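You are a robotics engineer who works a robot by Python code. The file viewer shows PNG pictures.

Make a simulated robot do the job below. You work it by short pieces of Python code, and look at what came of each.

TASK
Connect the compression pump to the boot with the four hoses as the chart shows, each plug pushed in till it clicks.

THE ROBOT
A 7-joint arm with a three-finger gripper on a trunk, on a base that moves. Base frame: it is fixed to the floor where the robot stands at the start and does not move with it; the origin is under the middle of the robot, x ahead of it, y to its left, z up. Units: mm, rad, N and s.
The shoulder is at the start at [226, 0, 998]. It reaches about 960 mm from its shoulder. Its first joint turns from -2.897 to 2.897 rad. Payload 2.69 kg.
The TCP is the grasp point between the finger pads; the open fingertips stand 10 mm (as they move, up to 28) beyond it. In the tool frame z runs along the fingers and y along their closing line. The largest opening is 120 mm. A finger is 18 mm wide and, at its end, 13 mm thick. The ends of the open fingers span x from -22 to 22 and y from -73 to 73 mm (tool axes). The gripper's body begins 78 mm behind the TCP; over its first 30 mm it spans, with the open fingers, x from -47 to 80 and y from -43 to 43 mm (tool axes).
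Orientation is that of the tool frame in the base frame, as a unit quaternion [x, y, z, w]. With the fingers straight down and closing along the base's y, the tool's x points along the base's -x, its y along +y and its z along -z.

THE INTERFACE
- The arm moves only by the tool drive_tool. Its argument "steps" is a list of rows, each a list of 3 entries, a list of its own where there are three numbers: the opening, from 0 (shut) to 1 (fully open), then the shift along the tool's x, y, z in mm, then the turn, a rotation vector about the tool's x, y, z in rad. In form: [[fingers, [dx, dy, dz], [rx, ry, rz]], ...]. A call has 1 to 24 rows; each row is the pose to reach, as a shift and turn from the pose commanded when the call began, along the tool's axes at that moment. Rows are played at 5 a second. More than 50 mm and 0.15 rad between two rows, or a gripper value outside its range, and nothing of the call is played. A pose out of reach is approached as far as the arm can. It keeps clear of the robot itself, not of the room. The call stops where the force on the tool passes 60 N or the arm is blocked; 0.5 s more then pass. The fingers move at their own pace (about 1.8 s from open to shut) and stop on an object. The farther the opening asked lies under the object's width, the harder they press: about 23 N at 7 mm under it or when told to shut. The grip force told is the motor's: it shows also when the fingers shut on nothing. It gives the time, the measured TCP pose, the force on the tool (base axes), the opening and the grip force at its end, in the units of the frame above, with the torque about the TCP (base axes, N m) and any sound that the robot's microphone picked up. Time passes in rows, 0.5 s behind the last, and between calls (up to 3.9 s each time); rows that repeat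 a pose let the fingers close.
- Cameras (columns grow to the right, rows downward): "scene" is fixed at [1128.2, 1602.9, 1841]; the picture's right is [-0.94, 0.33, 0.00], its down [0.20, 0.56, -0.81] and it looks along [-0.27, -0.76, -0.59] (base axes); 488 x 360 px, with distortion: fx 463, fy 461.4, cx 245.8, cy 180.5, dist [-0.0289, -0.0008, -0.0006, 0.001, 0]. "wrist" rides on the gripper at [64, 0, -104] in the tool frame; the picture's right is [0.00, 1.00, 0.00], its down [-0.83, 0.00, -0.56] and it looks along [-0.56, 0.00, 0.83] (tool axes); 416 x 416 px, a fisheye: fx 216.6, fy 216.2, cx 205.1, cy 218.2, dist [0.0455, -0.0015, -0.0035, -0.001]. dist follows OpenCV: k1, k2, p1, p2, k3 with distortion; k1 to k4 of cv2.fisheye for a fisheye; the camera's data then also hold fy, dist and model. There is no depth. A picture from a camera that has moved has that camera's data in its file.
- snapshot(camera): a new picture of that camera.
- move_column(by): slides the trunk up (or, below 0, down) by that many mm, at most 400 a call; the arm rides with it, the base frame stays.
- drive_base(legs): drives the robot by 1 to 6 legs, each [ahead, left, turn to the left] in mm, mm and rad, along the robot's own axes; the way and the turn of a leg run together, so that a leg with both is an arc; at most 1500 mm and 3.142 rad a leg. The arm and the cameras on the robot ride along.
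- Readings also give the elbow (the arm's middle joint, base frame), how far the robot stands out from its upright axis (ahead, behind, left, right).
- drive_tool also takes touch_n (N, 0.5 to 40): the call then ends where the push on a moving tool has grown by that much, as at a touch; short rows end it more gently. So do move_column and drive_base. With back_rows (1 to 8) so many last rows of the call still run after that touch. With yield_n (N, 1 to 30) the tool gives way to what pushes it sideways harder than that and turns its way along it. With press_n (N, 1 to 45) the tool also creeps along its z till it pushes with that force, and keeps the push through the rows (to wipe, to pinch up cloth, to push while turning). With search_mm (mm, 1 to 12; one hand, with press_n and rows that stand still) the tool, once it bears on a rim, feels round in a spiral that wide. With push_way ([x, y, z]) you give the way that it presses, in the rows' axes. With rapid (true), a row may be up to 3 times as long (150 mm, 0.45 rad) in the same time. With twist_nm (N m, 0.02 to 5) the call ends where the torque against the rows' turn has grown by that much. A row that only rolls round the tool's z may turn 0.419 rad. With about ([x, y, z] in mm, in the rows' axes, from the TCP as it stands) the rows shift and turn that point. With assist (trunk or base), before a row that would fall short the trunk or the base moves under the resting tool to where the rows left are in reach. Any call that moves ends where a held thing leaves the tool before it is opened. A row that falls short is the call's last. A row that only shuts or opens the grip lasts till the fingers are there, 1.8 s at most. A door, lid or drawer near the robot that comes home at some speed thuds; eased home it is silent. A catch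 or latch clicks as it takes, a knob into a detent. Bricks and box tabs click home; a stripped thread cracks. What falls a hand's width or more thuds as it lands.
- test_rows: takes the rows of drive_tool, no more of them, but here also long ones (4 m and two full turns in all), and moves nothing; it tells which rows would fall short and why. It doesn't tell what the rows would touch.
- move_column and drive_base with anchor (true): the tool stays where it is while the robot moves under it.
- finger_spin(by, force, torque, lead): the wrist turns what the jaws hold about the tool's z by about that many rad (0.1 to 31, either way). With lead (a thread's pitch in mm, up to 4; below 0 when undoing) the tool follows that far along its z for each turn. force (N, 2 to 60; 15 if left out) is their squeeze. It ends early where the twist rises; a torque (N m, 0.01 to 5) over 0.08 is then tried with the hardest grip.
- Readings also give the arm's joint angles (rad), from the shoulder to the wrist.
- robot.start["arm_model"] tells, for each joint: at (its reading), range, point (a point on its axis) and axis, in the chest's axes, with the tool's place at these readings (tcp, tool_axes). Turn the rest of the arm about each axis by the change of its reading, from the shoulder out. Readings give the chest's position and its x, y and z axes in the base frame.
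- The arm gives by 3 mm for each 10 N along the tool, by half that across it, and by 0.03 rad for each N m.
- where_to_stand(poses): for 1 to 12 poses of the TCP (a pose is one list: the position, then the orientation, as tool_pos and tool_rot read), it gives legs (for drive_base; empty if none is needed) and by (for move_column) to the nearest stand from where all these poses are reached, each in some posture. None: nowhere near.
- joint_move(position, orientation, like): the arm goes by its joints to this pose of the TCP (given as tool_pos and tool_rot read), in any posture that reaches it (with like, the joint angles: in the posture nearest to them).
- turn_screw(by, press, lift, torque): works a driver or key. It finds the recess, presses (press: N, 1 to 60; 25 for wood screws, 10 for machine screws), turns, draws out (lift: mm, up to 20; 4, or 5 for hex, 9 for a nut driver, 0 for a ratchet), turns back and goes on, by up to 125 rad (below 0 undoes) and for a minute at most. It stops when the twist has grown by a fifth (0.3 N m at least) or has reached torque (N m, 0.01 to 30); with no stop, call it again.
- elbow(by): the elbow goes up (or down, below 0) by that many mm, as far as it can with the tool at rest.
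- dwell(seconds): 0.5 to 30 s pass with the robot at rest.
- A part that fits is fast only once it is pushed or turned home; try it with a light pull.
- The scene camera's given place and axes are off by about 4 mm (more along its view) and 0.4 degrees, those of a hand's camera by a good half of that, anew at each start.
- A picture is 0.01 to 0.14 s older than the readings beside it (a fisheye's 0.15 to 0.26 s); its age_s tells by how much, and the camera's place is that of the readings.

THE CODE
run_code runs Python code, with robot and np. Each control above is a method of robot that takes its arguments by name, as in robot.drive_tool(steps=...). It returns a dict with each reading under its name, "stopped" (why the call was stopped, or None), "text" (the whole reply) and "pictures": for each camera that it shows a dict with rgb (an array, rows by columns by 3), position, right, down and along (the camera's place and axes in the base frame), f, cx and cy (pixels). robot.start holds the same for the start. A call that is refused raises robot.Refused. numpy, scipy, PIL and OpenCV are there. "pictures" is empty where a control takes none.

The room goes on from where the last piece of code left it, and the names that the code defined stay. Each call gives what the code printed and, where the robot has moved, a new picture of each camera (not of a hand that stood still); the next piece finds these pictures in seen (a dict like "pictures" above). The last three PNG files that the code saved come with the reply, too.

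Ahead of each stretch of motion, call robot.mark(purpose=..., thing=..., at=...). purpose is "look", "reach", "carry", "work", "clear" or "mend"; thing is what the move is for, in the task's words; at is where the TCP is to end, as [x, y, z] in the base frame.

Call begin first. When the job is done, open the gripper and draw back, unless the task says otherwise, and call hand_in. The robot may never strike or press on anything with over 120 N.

Request:
begin()

```text
The code runs in /workdir/runs/start0.
time: 0.0
tool_pos: [636.5, -265.9, 999.6]
tool_rot: [0.001, 1.0, 0.0, 0.0]
contact_force: [-0.9, 0.5, 0.0]
torque: [0.0, 0.03, -0.01]
finger_gap: 120.0
grasp_force: 0.0
joint angles: [-0.323, 1.936, 1.281, 1.642, 1.175, 1.813, 1.721]
elbow: [551.6, 78.0, 1134.9]
trunk travel left (down, up): [-575.0, 38.0]
robot x, y, heading: [0.1, 0.2, -0.003]
stands out: [683.0, 306.0, 306.0, 345.0]
chest position: [126.9, 0.0, 997.7]
chest axes: [[1.0, 0.0, 0.0], [0.0, 1.0, 0.0], [0.0, 0.0, 1.0]]
at 0 s; pictures: scene, wrist
```

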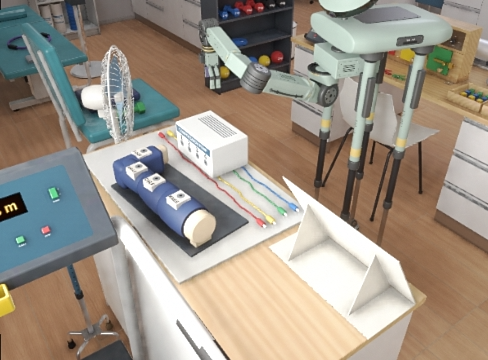

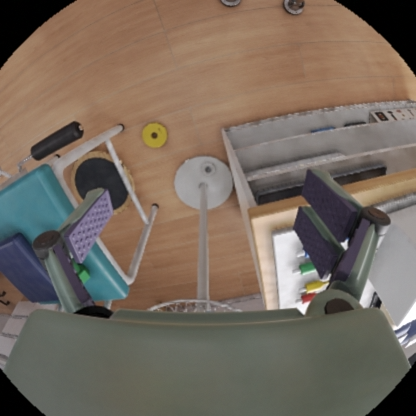

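```python
import numpy as np, cv2
from PIL import Image
print(robot.start.keys())
for k,v in robot.start.items():
    if k!='pictures': print(k, v)
for c,p in robot.start['pictures'].items():
    print(c,{k:(v if k!='rgb' else v.shape) for k,v in p.items()})
def save(rgb,name,box=None,s=3):
    im=Image.fromarray(np.asarray(rgb).astype(np.uint8))
    if box: im=im.crop(box)
    im=im.resize((int(im.width*s),int(im.height*s)),Image.BICUBIC)
    im.save(name)
sc=robot.start['pictures']['scene']
save(sc['rgb'],'a.png',None,3)
save(sc['rgb'],'b.png',(90,95,320,275),6)
save(robot.start['pictures']['wrist']['rgb'],'c.png',None,3)
```

```text
dict_keys(['stopped', 'text', 'time', 'tool_pos', 'tool_rot', 'contact_force', 'torque', 'finger_gap', 'grasp_force', 'joint angles', 'elbow', 'trunk travel left (down, up)', 'robot x, y, heading', 'stands out', 'chest position', 'chest axes', 'pictures', 'arm_model'])
stopped None
text time: 0.0
tool_pos: [636.5, -265.9, 999.6]
tool_rot: [0.001, 1.0, 0.0, 0.0]
contact_force: [-0.9, 0.5, 0.0]
torque: [0.0, 0.03, -0.01]
finger_gap: 120.0
grasp_force: 0.0
joint angles: [-0.323, 1.936, 1.281, 1.642, 1.175, 1.813, 1.721]
elbow: [551.6, 78.0, 1134.9]
trunk travel left (down, up): [-575.0, 38.0]
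robot x, y, heading: [0.1, 0.2, -0.003]
stands out: [683.0, 306.0, 306.0, 345.0]
chest position: [126.9, 0.0, 997.7]
chest axes: [[1.0, 0.0, 0.0], [0.0, 1.0, 0.0], [0.0, 0.0, 1.0]]
time 0.0
tool_pos [636.5, -265.9, 999.6]
tool_rot [0.001, 1.0, 0.0, 0.0]
contact_force [-0.9, 0.5, 0.0]
torque [0.0, 0.03, -0.01]
finger_gap 120.0
grasp_force 0.0
joint angles [-0.323, 1.936, 1.281, 1.642, 1.175, 1.813, 1.721]
elbow [551.6, 78.0, 1134.9]
trunk travel left (down, up) [-575.0, 38.0]
robot x, y, heading [0.1, 0.2, -0.003]
stands out [683.0, 306.0, 306.0, 345.0]
chest position [126.9, 0.0, 997.7]
chest axes [[1.0, 0.0, 0.0], [0.0, 1.0, 0.0], [0.0, 0.0, 1.0]]
arm_model {'at': [-0.32341, 1.93522, 1.28177, 1.64166, 1.17443, 1.81305, 1.72107], 'range': [[-2.86234, 2.86234], [-1.15192, 2.16421], [-2.56563, 2.56563], [0.03491, 2.56563], [-2.86234, 2.86234], [-2.00713, 2.00713], [-3.00197, 3.00197]], 'point': [[100.0, 0.0, 100.0], [100.0, 0.0, 0.0], [195.7, 32.1, 38.5], [426.3, 73.7, 137.7], [474.7, -28.8, 178.6], [510.2, -263.8, 237.4], [510.1, -263.8, 167.4]], 'axis': [[0.0, 0.0, -1.0], [0.3177, -0.9482, 0.0], [0.8859, 0.2969, 0.3564], [0.4145, -0.1617, -0.8956], [0.145, -0.9598, 0.2403], [0.9888, 0.1493, -0.0004], [-0.0004, -0.0005, -1.0]], 'slides': [False, False, False, False, False, False, False], 'tcp': [510.1, -263.9, 2.0], 'tool_axes': [[-1.0, 0.0005, 0.0004], [0.0005, 1.0, -0.0005], [-0.0004, -0.0005, -1.0]]}
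scene {'position': array([1128.2, 1602.9, 1841. ]), 'right': array([-0.9431,  0.3326,  0.    ]), 'down': array([ 0.1958,  0.555 , -0.8085]), 'along': array([-0.2689, -0.7625, -0.5885]), 'f': 463.0, 'cx': 245.8, 'cy': 180.5, 'fy': 461.4, 'dist': array([-0.0289, -0.0008, -0.0006,  0.001 ,  0.    ]), 'model': 'radial', 'age_s': 0.119, 'rgb': (360, 488, 3)}
wrist {'position': array([ 572.9, -264.2, 1104.3]), 'right': array([-4.5e-03,  1.0e+00,  1.0e-04]), 'down': array([0.8308, 0.0037, 0.5565]), 'along': array([ 0.5565,  0.0025, -0.8308]), 'f': 216.6, 'cx': 205.1, 'cy': 218.2, 'fy': 216.2, 'dist': array([ 0.0455, -0.0015, -0.0035, -0.001 ]), 'model': 'fisheye', 'age_s': 0.239, 'rgb': (416, 416, 3)}
at 0 s; pictures: a.png, b.png, c.png
```

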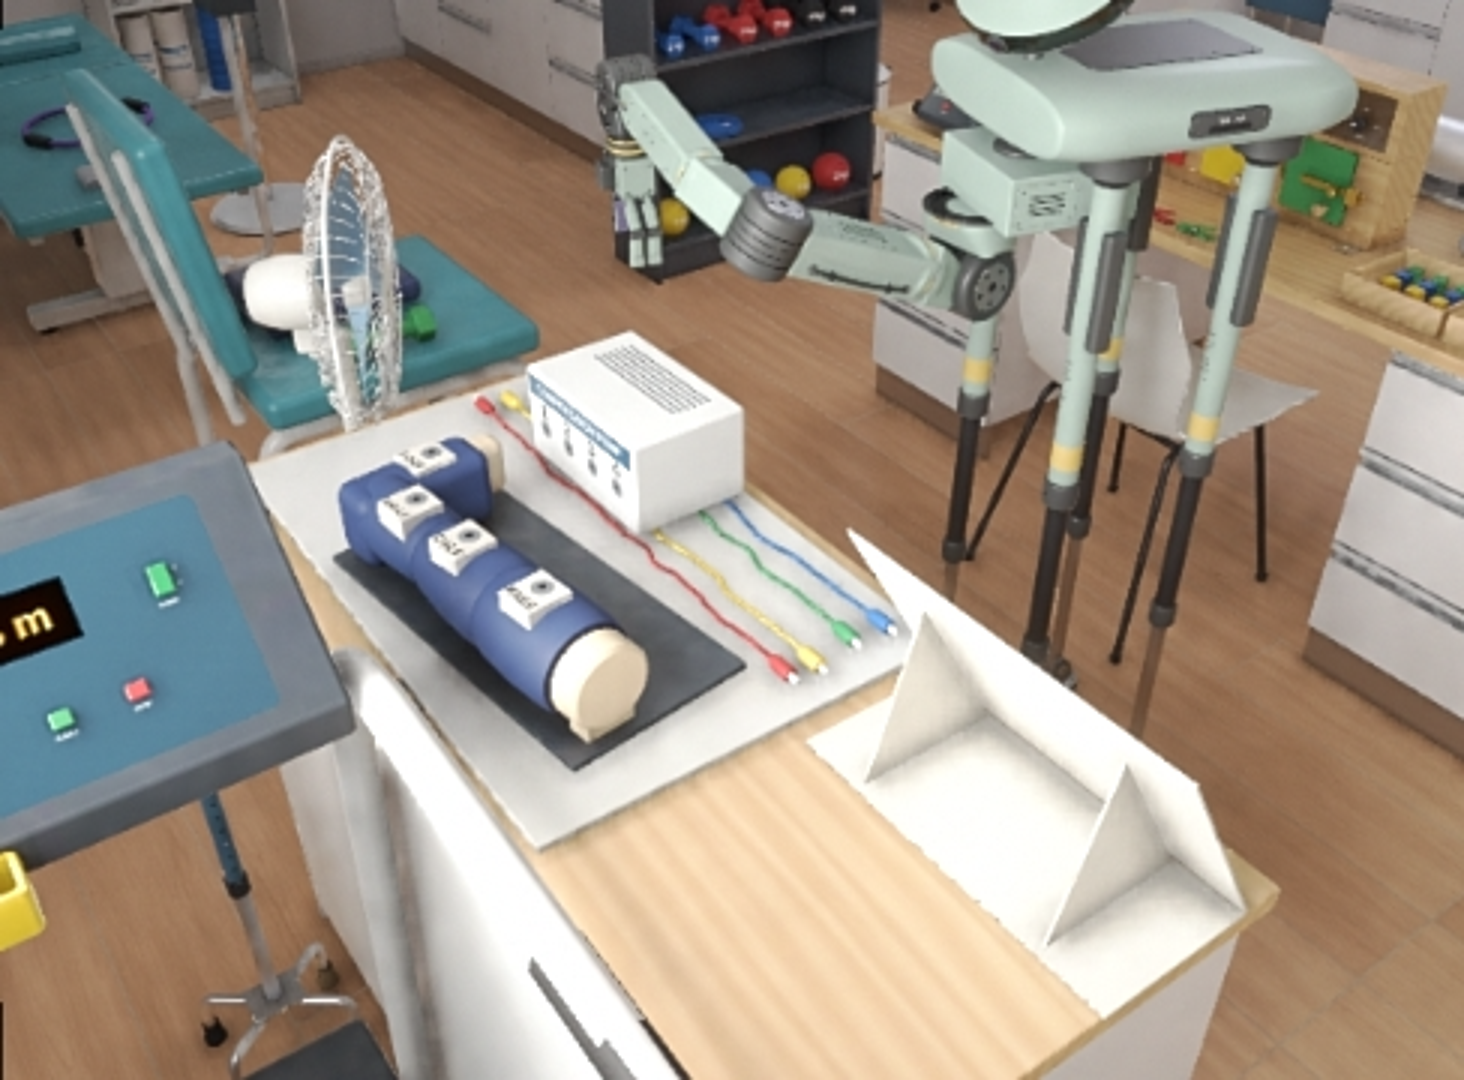

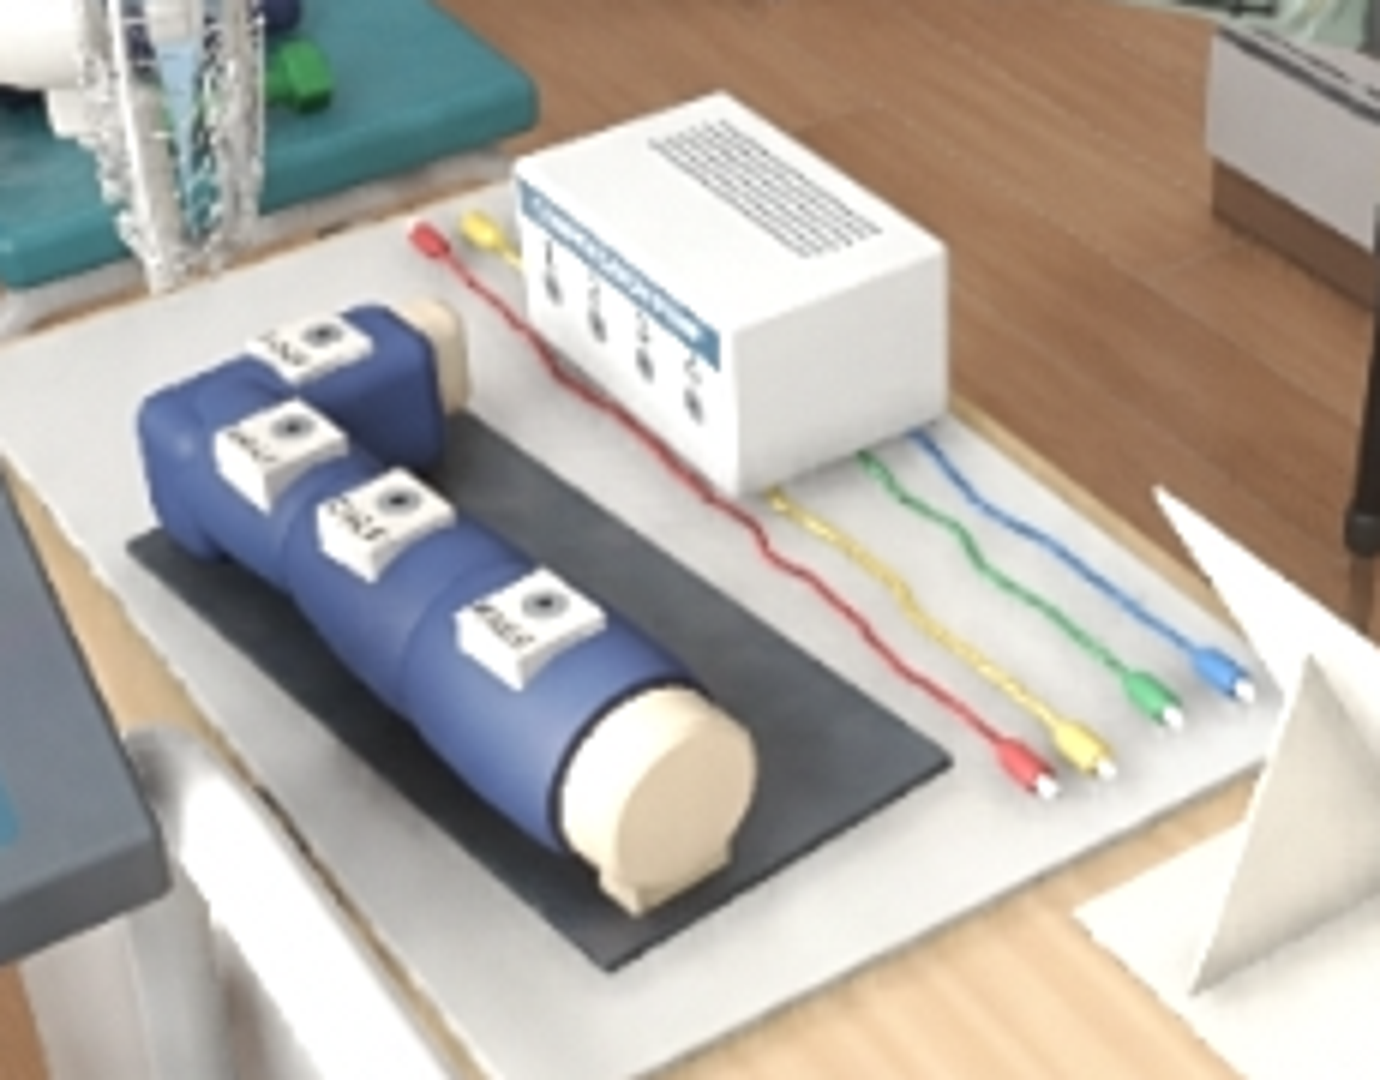

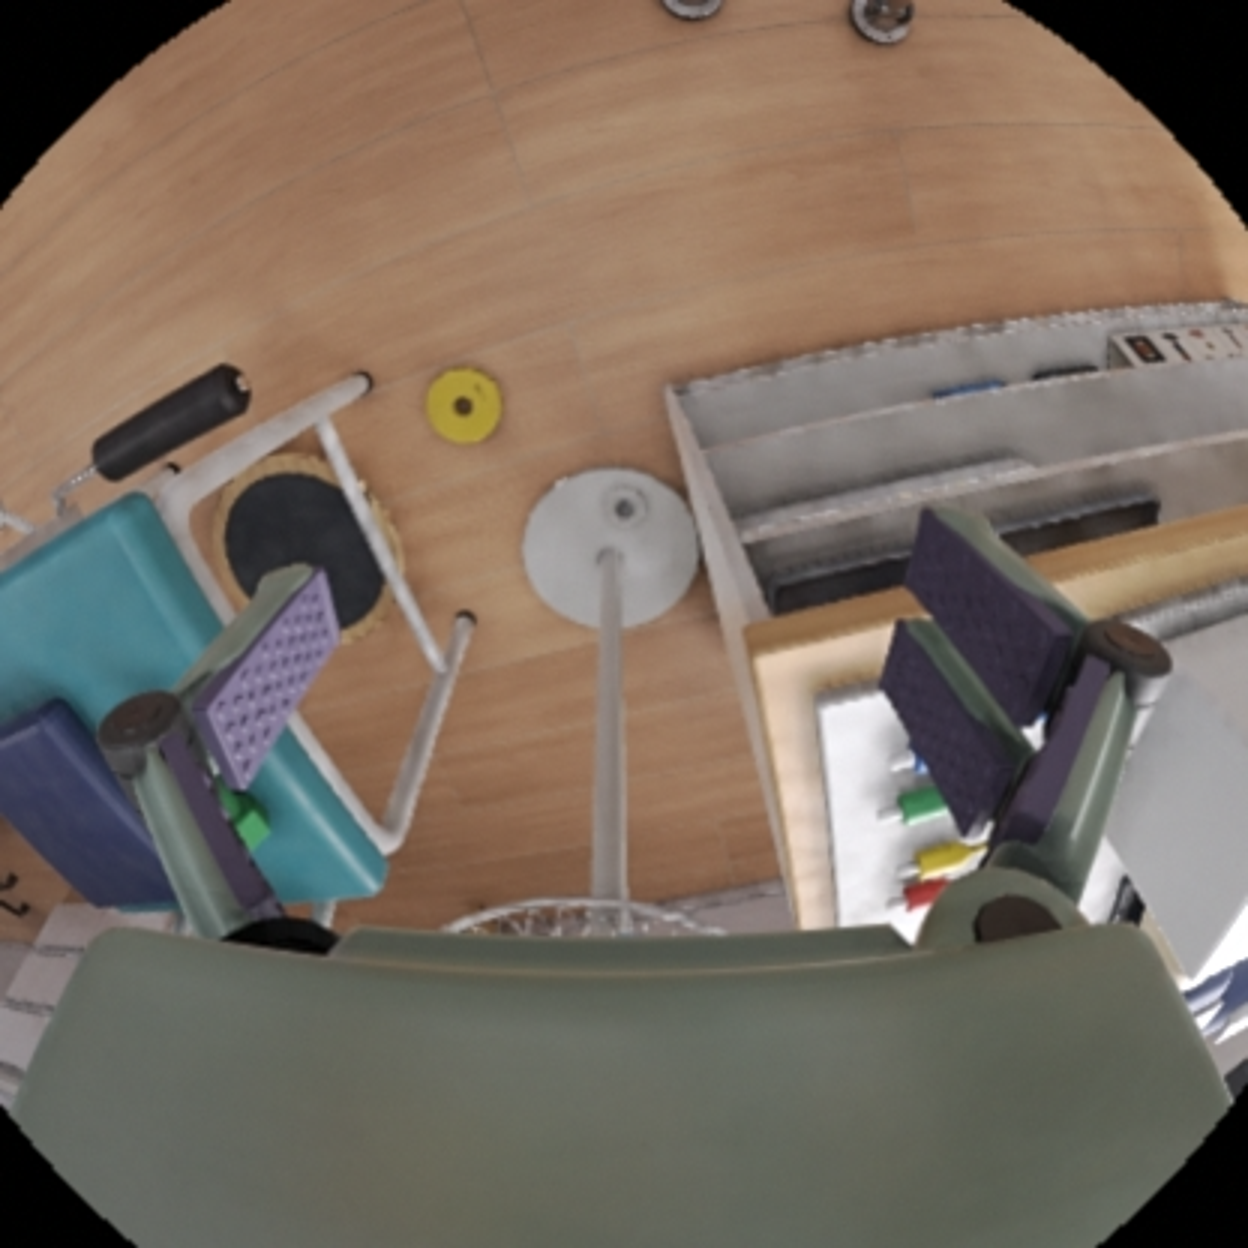

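```python
from scipy.spatial.transform import Rotation as Rot
def ray(p,u,v):
    K=np.array([[p['f'],0,p['cx']],[0,p['fy'],p['cy']],[0,0,1.]])
    pt=np.array([[[u,v]]],float)
    if p['model']=='fisheye':
        xd=(u-p['cx'])/p['f']; yd=(v-p['cy'])/p['fy']; rd=np.hypot(xd,yd); k=p['dist']; th=rd
        for _ in range(20):
            f=th*(1+k[0]*th**2+k[1]*th**4+k[2]*th**6+k[3]*th**8)-rd
            df=1+3*k[0]*th**2+5*k[1]*th**4+7*k[2]*th**6+9*k[3]*th**8
            th-=f/df
        s=np.sin(th)/max(rd,1e-9)
        c=np.array([xd*s,yd*s,np.cos(th)])
    else:
        n=cv2.undistortPoints(pt,K,np.array(p['dist']))[0,0]; c=np.array([n[0],n[1],1.])
    d=c[0]*np.array(p['right'])+c[1]*np.array(p['down'])+c[2]*np.array(p['along'])
    return np.array(p['position'],float),d/np.linalg.norm(d)
def proj(p,P):
    P=np.atleast_2d(np.array(P,float))-np.array(p['position'])
    c=np.stack([P@np.array(p['right']),P@np.array(p['down']),P@np.array(p['along'])],1)
    k=p['dist']
    if p['model']=='fisheye':
        r=np.hypot(c[:,0],c[:,1]); th=np.arctan2(r,c[:,2]); rd=th*(1+k[0]*th**2+k[1]*th**4+k[2]*th**6+k[3]*th**8)
        x=c[:,0]/np.maximum(r,1e-9)*rd; y=c[:,1]/np.maximum(r,1e-9)*rd
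    else:
        a=c[:,0]/c[:,2]; b=c[:,1]/c[:,2]; r2=a*a+b*b; g=1+k[0]*r2+k[1]*r2**2+k[4]*r2**3
        x=a*g+2*k[2]*a*b+k[3]*(r2+2*a*a); y=b*g+k[2]*(r2+2*b*b)+2*k[3]*a*b
    return np.stack([x*p['f']+p['cx'],y*p['fy']+p['cy']],1)
def onz(p,u,v,z):
    o,d=ray(p,u,v); return o+d*(z-o[2])/d[2]
def tri(obs):
    A=np.zeros((3,3));b=np.zeros(3);rs=[]
    for p,u,v in obs:
        o,d=ray(p,u,v); M=np.eye(3)-np.outer(d,d);A+=M;b+=M@o;rs.append((o,M))
    X=np.linalg.solve(A,b)
    return X,[round(float(np.linalg.norm(M@(X-o))),1) for o,M in rs]
np.set_printoptions(precision=1,suppress=True)
wr=robot.start['pictures']['wrist']
B=lambda x,y:(90+(x+.5)/6-.5,95+(y+.5)/6-.5)
A3=lambda x,y:((x+.5)/3-.5,(y+.5)/3-.5)
print('red',tri([(sc,*B(428,240)),(wr,*A3(925,893))]))
print('yel',tri([(sc,*B(480,230)),(wr,*A3(945,858))]))
save(wr['rgb'],'c.png',(230,180,416,366),7)
```

```text
red (array([909.5, -63.1, 877.7]), [0.5, 0.5])
yel (array([873. , -62.8, 878.5]), [0.9, 0.9])
at 0 s; pictures: c.png
```

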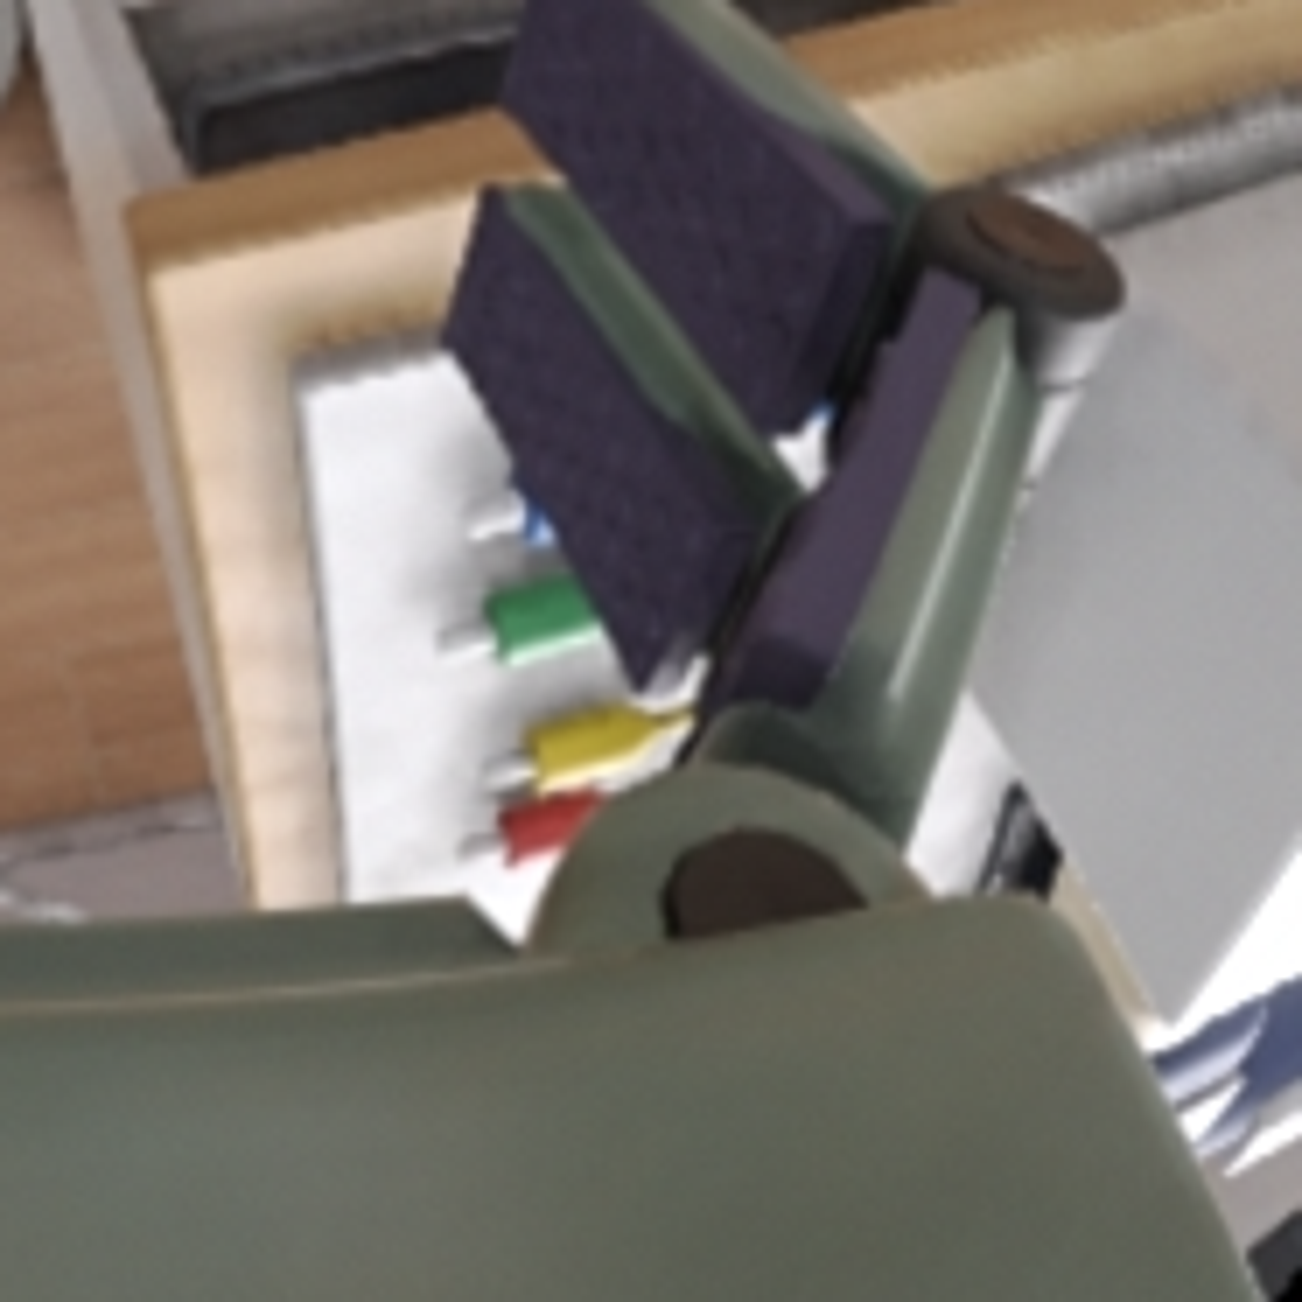

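```python
for n,(x,y),z in [('red2',(1022,765),878),('yel2',(1080,745),878),('grn2',(1148,692),878),('blu2',(1218,668),878),
  ('redtip',(1050,790),878),
  ('pump bottom near corner',(738,495),870),('pump bot right',(946,420),870),('pump bot left',(530,335),870),
  ('mat a',(128,545),872),('mat b',(612,968),872),('mat c',(950,762),872)]:
    print(n,onz(sc,*B(x,y),z))
for n,(x,y),z in [('board a',(540,845),868),('board b',(252,468),868),('board c',(925,655),868),('table corner',(1280,885),862),
   ('stand a',(808,742),864),('stand b',(1103,1015),864),('stand c',(1242,910),864),('stand rib1',(865,780),864),('rib2',(1045,945),864),('rib1in',(990,712),864),('rib2in',(1172,858),864)]:
    print(n,onz(sc,*A3(x,y),z))
print('table corner w',onz(wr,*A3(755,657),862), onz(wr,*A3(820,702),868))
for n,(x,y) in [('ptop near',(733,328)),('ptop right',(946,245)),('ptop far',(722,92)),('ptop left',(514,162))]:
    print(n,[onz(sc,*B(x,y),z) for z in (980,1000,1020,1050)])
for n,(x,y) in [('foot',(320,333)),('ankle',(291,426)),('calf',(397,500)),('knee',(544,602))]:
    print(n,[onz(sc,*B(x,y),z) for z in (960,980,1000,1020)])
for n,(x,y) in [('chart1',(848,530)),('chart2',(1197,785)),('r1',(925,612)),('r2',(1128,765))]:
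    print(n,[onz(sc,*A3(x,y),z) for z in (1000,1050,1100,1150)])
```

```text
red2 [720.5 580.3 878. ]
yel2 [685.9 575.5 878. ]
grn2 [634.8 546.9 878. ]
blu2 [590.6 540.6 878. ]
redtip [713.8 603.5 878. ]
pump bottom near corner [790.4 285.2 870. ]
pump bot right [645.6 250.9 870. ]
pump bot left [868.6  66.8 870. ]
mat a [1142.6  217.6  872. ]
mat b [958.6 647.7 872. ]
mat c [753. 559. 872.]
board a [1012.7  727.9  868. ]
board b [1221.7  -21.2  868. ]
board c [563.5 602.5 868. ]
table corner [397.1 990.7 862. ]
stand a [729.3 680.4 864. ]
stand b [ 620.1 1056.6  864. ]
stand c [ 447.8 1004.1  864. ]
stand rib1 [696.7 747.6 864. ]
rib2 [629.9 978.7 864. ]
rib1in [537.3 701.9 864. ]
rib2in [472.1 932.  864. ]
table corner w [ 735.7 -200.3  862. ] [ 757.3 -166.7  868. ]
ptop near [array([785. , 272.7, 980. ]), array([ 792.9,  303.6, 1000. ]), array([ 800.9,  334.5, 1020. ]), array([ 812.9,  380.9, 1050. ])]
ptop right [array([636.5, 224.4, 980. ]), array([ 647.9,  256.5, 1000. ]), array([ 659.3,  288.5, 1020. ]), array([ 676.5,  336.5, 1050. ])]
ptop far [array([710.1, -15. , 980. ]), array([ 719.8,   22.6, 1000. ]), array([ 729.5,   60.2, 1020. ]), array([ 744.1,  116.5, 1050. ])]
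ptop left [array([862. ,  33.7, 980. ]), array([ 868.2,   70.1, 1000. ]), array([ 874.4,  106.6, 1020. ]), array([ 883.6,  161.3, 1050. ])]
foot [array([1010. ,  165.3,  960. ]), array([1012.7,  197.9,  980. ]), array([1015.4,  230.6, 1000. ]), array([1018. ,  263.2, 1020. ])]
ankle [array([1041.5,  258.7,  960. ]), array([1043.5,  289.2,  980. ]), array([1045.5,  319.7, 1000. ]), array([1047.4,  350.2, 1020. ])]
calf [array([998.1, 350.2, 960. ]), array([1001. ,  378.6,  980. ]), array([1004.,  407., 1000.]), array([1006.9,  435.5, 1020. ])]
knee [array([942.9, 465.7, 960. ]), array([947.1, 491.5, 980. ]), array([ 951.3,  517.4, 1000. ]), array([ 955.5,  543.2, 1020. ])]
chart1 [array([ 628.9,  530.3, 1000. ]), array([ 658.6,  594.1, 1050. ]), array([ 688.2,  657.8, 1100. ]), array([ 717.9,  721.6, 1150. ])]
chart2 [array([ 498.8,  964.5, 1000. ]), array([ 536.3, 1002.4, 1050. ]), array([ 573.7, 1040.4, 1100. ]), array([ 611.1, 1078.4, 1150. ])]
r1 [array([ 612.5,  680.6, 1000. ]), array([ 643.1,  735.5, 1050. ]), array([ 673.8,  790.3, 1100. ]), array([ 704.5,  845.1, 1150. ])]
r2 [array([ 540.4,  924.9, 1000. ]), array([ 575.3,  965.2, 1050. ]), array([ 610.3, 1005.5, 1100. ]), array([ 645.2, 1045.9, 1150. ])]
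at 0 s; pictures: none, as the robot has not moved
```

```python
C7=lambda x,y:(230+(x+.5)/7-.5,180+(y+.5)/7-.5)
print('top left',tri([(sc,*B(514,162)),(wr,*C7(1175,1025))]))
print('bot left',tri([(sc,*B(530,335)),(wr,*C7(965,680))]))
ims=[]
for i in range(6):
    r=robot.snapshot(camera='scene'); ims.append(r['pictures']['scene']['rgb'].astype(float))
print(r['text'])
m=np.mean(ims,0)
save(m,'a.png',(140,100,310,240),8)
ims=[]
for i in range(6):
    r=robot.snapshot(camera='wrist'); ims.append(r['pictures']['wrist']['rgb'].astype(float))
mw=np.mean(ims,0)
save(mw,'b.png',(300,140,416,366),6)
save(m,'c.png',(100,135,230,255),9)
```

```text
top left (array([866.9,  66.7, 997.4]), [0.9, 0.9])
bot left (array([869.9,  69.3, 872.3]), [1.0, 1.0])
taken
at 0 s; pictures: a.png, b.png, c.png
```

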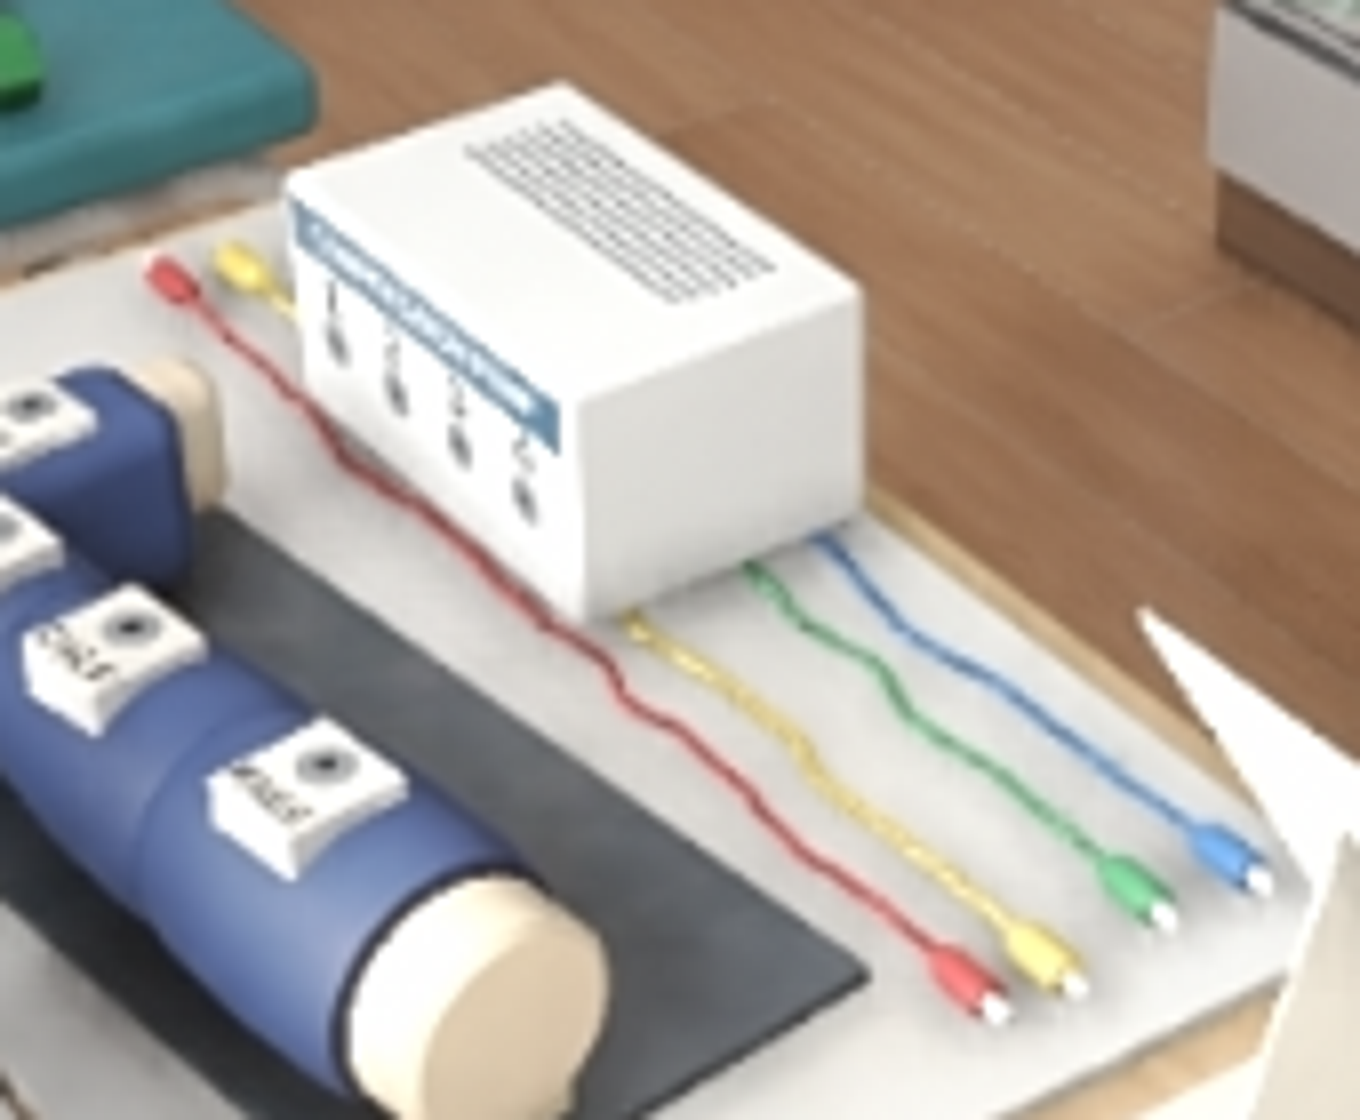

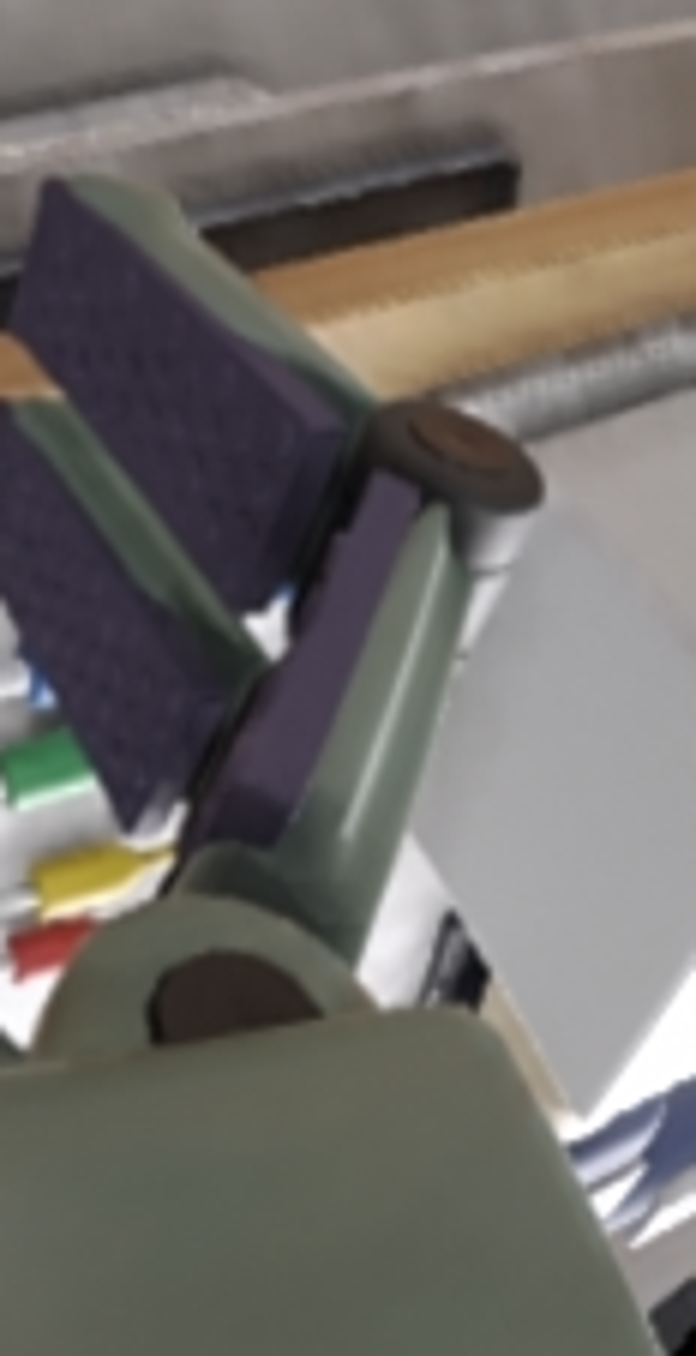

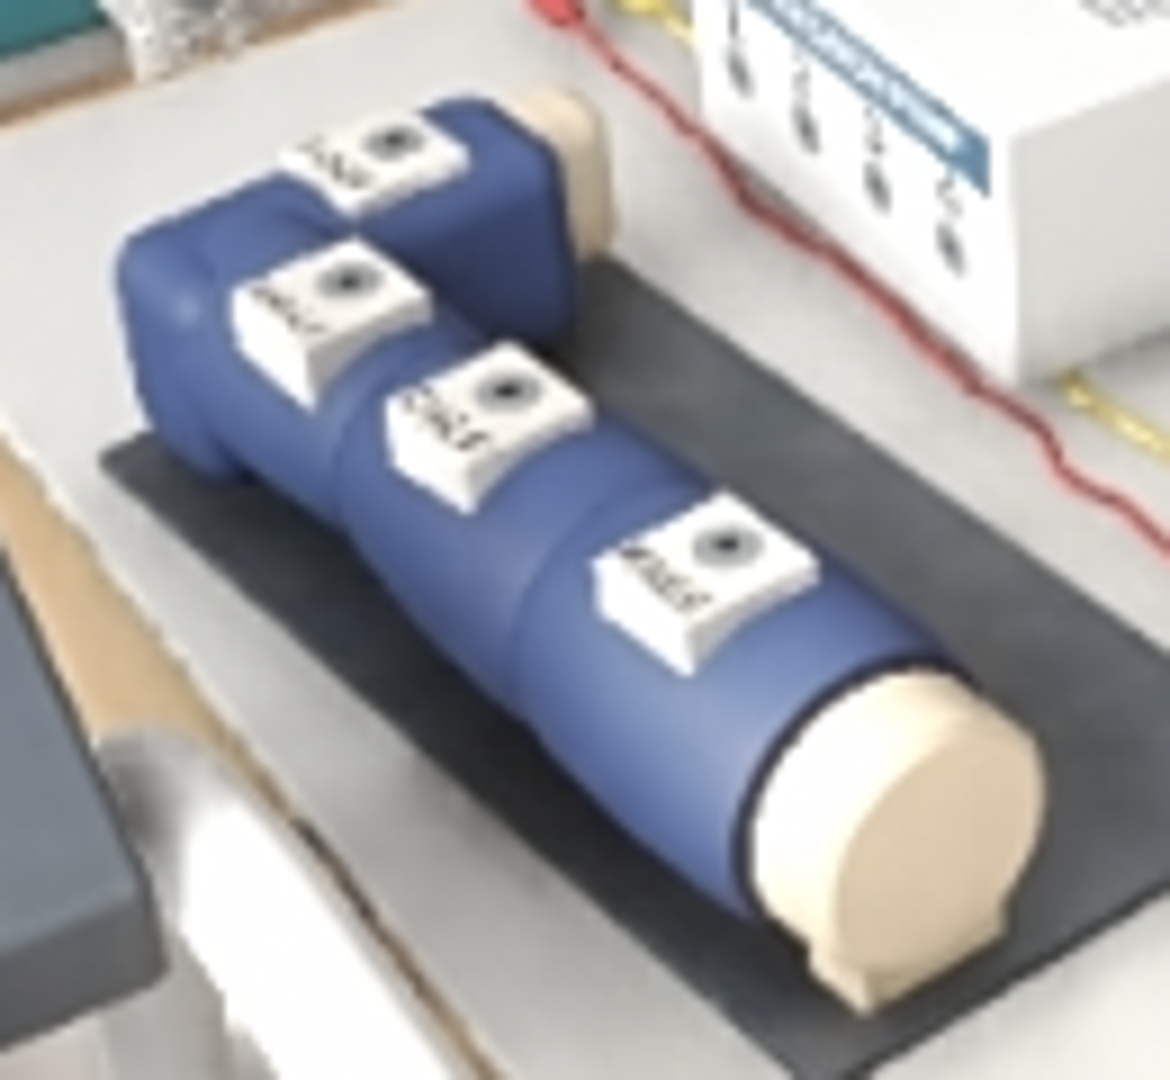

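```python
from scipy.spatial.transform import Slerp
from scipy.optimize import least_squares
TH=np.radians(15.8)
Wd=np.array([np.cos(TH),np.sin(TH),0]);Ud=np.array([-np.sin(TH),np.cos(TH),0]);Zd=np.array([0,0,1.])
RT=np.stack([Wd,Ud,Zd],1)
def T2B(w,u=None,z=None):
    return RT@(np.array(w,float) if u is None else np.array([w,u,z],float))
def B2T(P): return RT.T@np.array(P,float)
am=robot.start['arm_model']
AP=np.array(am['point']);AA=np.array(am['axis']);AA/=np.linalg.norm(AA,axis=1)[:,None];AQ=np.array(am['at']);AR=np.array(am['range'])
ATCP=np.array(am['tcp']);ATR=np.array(am['tool_axes']).T
def fk(q,chest=None,cR=None):
    R=np.eye(3);t=np.zeros(3);pts=[]
    for i in range(7):
        pts.append(R@AP[i]+t)
        Ri=Rot.from_rotvec(AA[i]*(q[i]-AQ[i])).as_matrix()
        t=t+R@(AP[i]-Ri@AP[i]);R=R@Ri
    p=R@ATCP+t;Rt=R@ATR;pts=np.array(pts)
    if chest is not None:
        p=cR@p+chest;Rt=cR@Rt;pts=pts@cR.T+chest
    return p,Rt,pts
S={'r':robot.start}
def pose(r=None):
    r=r or S['r']
    return np.array(r['tool_pos'],float),Rot.from_quat(r['tool_rot']).as_matrix()
print(fk(robot.start['joint angles'],np.array(robot.start['chest position']),np.array(robot.start['chest axes']).T))
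print('fan base',B2T(onz(wr,*A3(610,552),20)))
print('fan cage bottom?',tri([(sc,*A3(352,428)),(wr,*A3(600,902))]))
for n,(x,y) in [('top',(340,138)),('hub',(358,292)),('bot',(352,428))]:
    o,d=ray(sc,*A3(x,y))
    print(n,[B2T(o+d*(yy-o[1])/d[1]) for yy in (-200,-270,-350)])
print('cab front',B2T(onz(wr,*A3(670,388),0)),B2T(onz(wr,*A3(1150,305),0)))
for n,P in [('red-',[909.5,-63.1,877.7]),('red+',[720.5,580.3,878]),('pumpFL',[868,67,872]),('pumpFR',[790.4,285.2,870]),('pumpBR',[645.6,250.9,870]),('tc',[735.7,-200.3,862]),('tc2',[397.1,990.7,862])]:
    print(n,B2T(P))
```

```text
(array([ 636.9, -264.2, 1000.2]), array([[-1.,  0.,  0.],
       [ 0.,  1., -0.],
       [-0., -0., -1.]]), array([[ 226.9,    0. , 1097.7],
       [ 226.9,    0. ,  997.7],
       [ 322.6,   32.1, 1036.3],
       [ 553.1,   73.5, 1135.7],
       [ 601.4,  -29. , 1176.7],
       [ 636.6, -264. , 1235.6],
       [ 636.6, -264. , 1165.6]]))
fan base [ 956.2 -554.8   20. ]
fan cage bottom? (array([1082.5, -277. ,  753.4]), [0.0, 0.0])
top [array([ 938.8, -473.5, 1221.3]), array([ 916.2, -539.9, 1197.2]), array([ 890.3, -615.7, 1169.7])]
hub [array([ 949.1, -476.4, 1006.8]), array([ 926.8, -542.9,  974.4]), array([ 901.4, -618.8,  937.4])]
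bot [array([ 988.9, -487.7,  797.9]), array([ 968.2, -554.6,  757.4]), array([ 944.6, -631. ,  711.2])]
cab front [ 696.9 -377.6    0. ] [685.5 594.3   0. ]
red- [ 858.  -308.4  877.7]
red+ [851.3 362.2 878. ]
pumpFL [ 853.4 -171.9  872. ]
pumpFR [838.2  59.2 870. ]
pumpBR [689.5  65.6 870. ]
tc [ 653.4 -393.   862. ]
tc2 [651.8 845.1 862. ]
at 0 s; pictures: none, as the robot has not moved
```

```python
import pickle
PICS=[]
S['cmd']=pose()
def keep(r,tag=''):
    S['r']=r
    if r.get('pictures') and 'wrist' in r['pictures']:
        p=dict(r['pictures']['wrist']);p['tag']=tag;p['tp']=pose(r);PICS.append(p)
    return r
def brief(r):
    p,R=pose(r)
    print('stop:',r['stopped'],'| T',B2T(p),'| F(T)',B2T(r['contact_force']),'| tq',np.round(B2T(r['torque']),2).tolist(),'| gap',r['finger_gap'],r['grasp_force'],'| q',r['joint angles'],'| elbow',B2T(r['elbow']))
    known=('time','tool_pos','tool_rot','contact_force','torque','finger_gap','grasp_force','joint angles','elbow','trunk travel','robot x','stands out','chest ')
    for l in r['text'].split('\n'):
        if not l.startswith(known): print('   >>',l)
def path(wps,start=None,v=45.,wv=0.135,ease=True):
    """wps: list of (p,R,grip) in base frame; smooth path with rounded corners -> list of (p,R,g)"""
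    p0,R0=start or S['cmd'];g0=S.get('g',1.0)
    P=[p0]+[np.array(w[0],float) for w in wps];Rs=[R0]+[w[1] for w in wps];G=[g0]+[w[2] for w in wps]
    rots=Rot.from_matrix(np.array(Rs))
    L=[max(np.linalg.norm(P[i+1]-P[i])/v,(rots[i].inv()*rots[i+1]).magnitude()/wv,1e-3) for i in range(len(P)-1)]
    s=np.r_[0,np.cumsum(L)];tot=s[-1]
    if ease:
        ramp=min(1.5,tot); n=int(np.ceil(tot+ramp)); n=max(n,1)
        t=np.arange(1,n+1)/n*(tot+ramp)
        ss=np.where(t<ramp,t*t/(2*ramp),np.where(t>tot,tot-(tot+ramp-t)**2/(2*ramp),t-ramp/2))
    else:
        n=int(np.ceil(tot)); ss=np.arange(1,n+1)/n*tot
    ss=np.clip(ss,0,tot)
    sl=Slerp(s,rots);P=np.array(P)
    return [(np.array([np.interp(x,s,P[:,k]) for k in range(3)]),sl(x).as_matrix(),float(np.interp(x,s,G))) for x in ss]
def rows_of(pl,start=None):
    p0,R0=start or S['cmd']
    return [[float(np.clip(g,0,1)),(R0.T@(p-p0)).tolist(),Rot.from_matrix(R0.T@R).as_rotvec().tolist()] for p,R,g in pl]
def play(pl,tag='',quiet=False,**kw):
    for i in range(0,len(pl),24):
        ch=pl[i:i+24]
        r=keep(robot.drive_tool(steps=rows_of(ch),**kw),tag)
        S['g']=ch[-1][2]
        pm,Rm=pose(r)
        if r['stopped'] or kw.get('press_n') or kw.get('yield_n') or np.linalg.norm(pm-ch[-1][0])>8:
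            S['cmd']=(pm,Rm)
            if r['stopped'] or np.linalg.norm(pm-ch[-1][0])>8: break
        else: S['cmd']=(ch[-1][0],ch[-1][1])
    if not quiet: brief(r)
    return r
def go(wps,tag='',v=45.,wv=0.135,**kw): return play(path(wps,v=v,wv=wv),tag,**kw)
def test(wps):
    r=robot.test_rows(steps=rows_of(wps));print(r['text'])
def Rt(xT,zT):
    z=T2B(zT);z/=np.linalg.norm(z);x=T2B(xT);x=x-z*(x@z);x/=np.linalg.norm(x)
    return np.stack([x,np.cross(z,x),z],1)
def snap(cam='wrist',n=5):
    ims=[]
    for i in range(n):
        p=robot.snapshot(camera=cam)['pictures'][cam];ims.append(p['rgb'].astype(float))
    p=dict(p);p['rgb']=np.mean(ims,0);p['tp']=pose();return p
R0=S['cmd'][1]
tgt=np.array([600,-130,1170.])
test([(tgt,R0,1)])
robot.mark(purpose='look',thing='pump, hoses and chart',at=tgt.tolist())
r=go([(np.array([625,-240,1080.]),R0,1),(tgt,R0,1)],'up')
V1=snap()
save(V1['rgb'],'a.png',None,3)
```

```text
would fall short: row 1 (row 1: joint 2, 6 at its end (1 is at the shoulder); short by 21.0 mm and 0.0 rad; no clear posture reaches the last pose from here; it does with the base 200.0 mm ahead and 0.0 to the left; it does with the tool turned by [-0.262, 0.0, 0.0] rad about the base axes; with assist the robot looks for a place from which the rows are in reach)
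stop: None | T [ 539.4 -311.5 1152.2] | F(T) [-0.4  0.4 -0.2] | tq [0.0, 0.01, 0.03] | gap 120.0 0.0 | q [-0.614, 2.159, 1.037, 1.557, 0.92, 2.009, 1.881] | elbow [ 501.5    5.4 1211.8]
   >> out of reach, approached as far as the arm can: row 6 (row 6: joint 2, 6 at its end (1 is at the shoulder); short by 18.0 mm and 0.0 rad)
   >> joints allow a turn about the tool's z of: [1.047, -4.887]
at 2 s; pictures: scene, wrist, a.png
```

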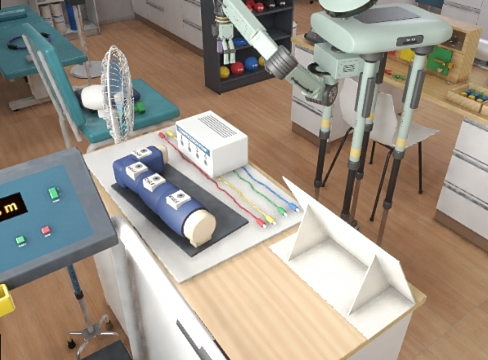

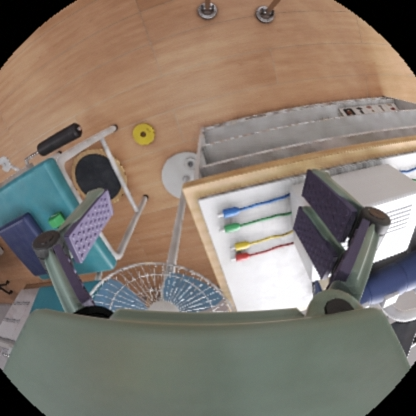

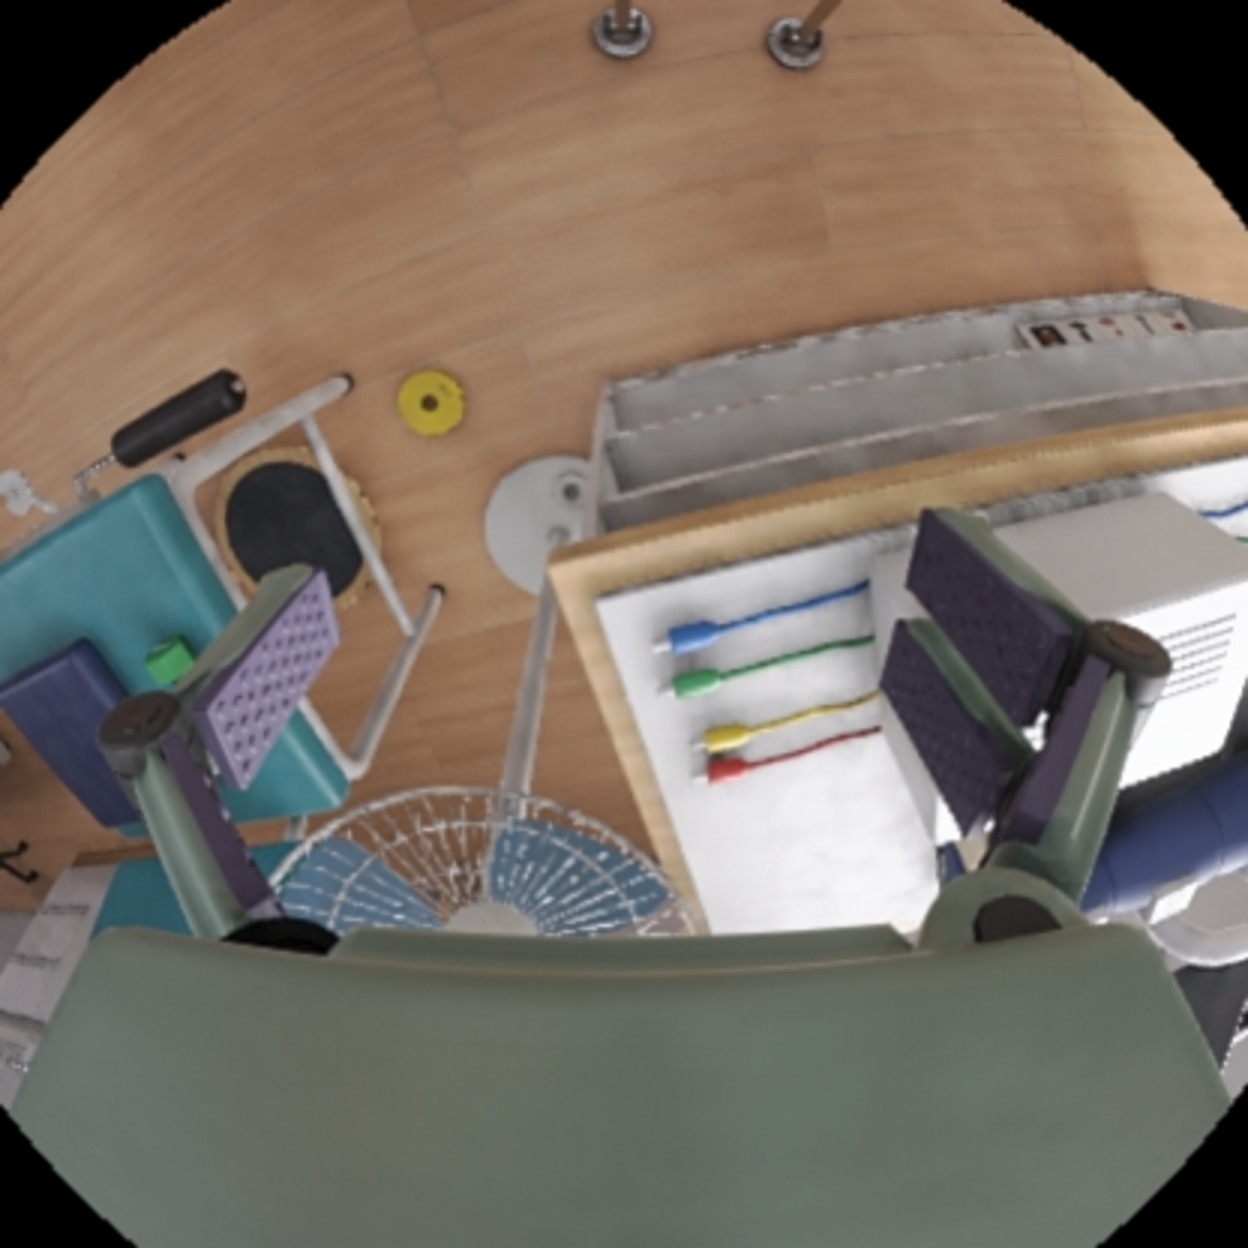

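```python
save(V1['rgb'],'a.png',(190,170,320,280),10)
for n,(x,y) in [('blu',(690,637)),('grn',(697,682)),('yel',(727,738)),('red',(728,770))]:
    print(n,B2T(onz(V1,*A3(x,y),878)))
print(B2T(tri([(V1,*A3(728,770)),(sc,*B(428,240))])[0]),B2T(tri([(V1,*A3(727,738)),(sc,*B(480,230))])[0]))
# fan rim on planes
for x,y in [(270,885),(340,820),(470,787),(600,822),(670,880),(700,925)]:
    o,d=ray(V1,*A3(x,y));o=B2T(o);d=B2T(d)
    print([o+d*(w-o[0])/d[0] for w in (900,940)])
print('hub',B2T(tri([(V1,*A3(487,935)),(sc,*A3(358,292))])[0]))
print('pump back',B2T(onz(V1,*A3(872,560),876)),B2T(onz(V1,*A3(1160,493),876)), B2T(onz(V1,*A3(868,586),874)))
print('board',B2T(onz(V1,*A3(597,602),869)))
print(S['r']['text'])
```

```text
blu [ 720.4 -311.8  878. ]
grn [ 759.5 -314.7  878. ]
yel [ 819.  -302.6  878. ]
red [ 853.6 -307.5  878. ]
[ 856.9 -308.5  876.5] [ 821.2 -302.9  876. ]
[array([ 900. , -794.8,  891.4]), array([ 940. , -842.1,  856.9])]
[array([ 900. , -731.4,  806. ]), array([ 940. , -772.7,  763.5])]
[array([ 900. , -572.6,  787.2]), array([ 940. , -598.9,  742.9])]
[array([ 900. , -429.4,  865.3]), array([ 940. , -442.1,  828.4])]
[array([ 900. , -369.4,  941.7]), array([ 940. , -376.4,  912. ])]
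[array([ 900. , -348.9,  988.4]), array([ 940. , -354. ,  963.2])]
hub [ 923.6 -539.5  965.7]
pump back [ 693.7 -179.4  876. ] [688.6  64.1 876. ] [ 714.3 -183.1  874. ]
board [ 681.9 -367.5  869. ]
time: 1.7
tool_pos: [603.8, -152.9, 1152.2]
tool_rot: [0.001, 1.0, -0.004, 0.001]
contact_force: [-0.5, 0.3, -0.2]
torque: [0.0, 0.01, 0.03]
finger_gap: 120.0
grasp_force: 0.0
joint angles: [-0.614, 2.159, 1.037, 1.557, 0.92, 2.009, 1.881]
elbow: [481.1, 141.7, 1211.8]
out of reach, approached as far as the arm can: row 6 (row 6: joint 2, 6 at its end (1 is at the shoulder); short by 18.0 mm and 0.0 rad)
joints allow a turn about the tool's z of: [1.047, -4.887]
trunk travel left (down, up): [-575.0, 38.0]
robot x, y, heading: [0.1, 0.2, -0.003]
stands out: [651.0, 306.0, 306.0, 306.0]
chest position: [127.0, -0.2, 997.7]
chest axes: [[1.0, -0.0001, -0.0001], [0.0001, 1.0, 0.0002], [0.0001, -0.0002, 1.0]]
at 2 s; pictures: a.png
```

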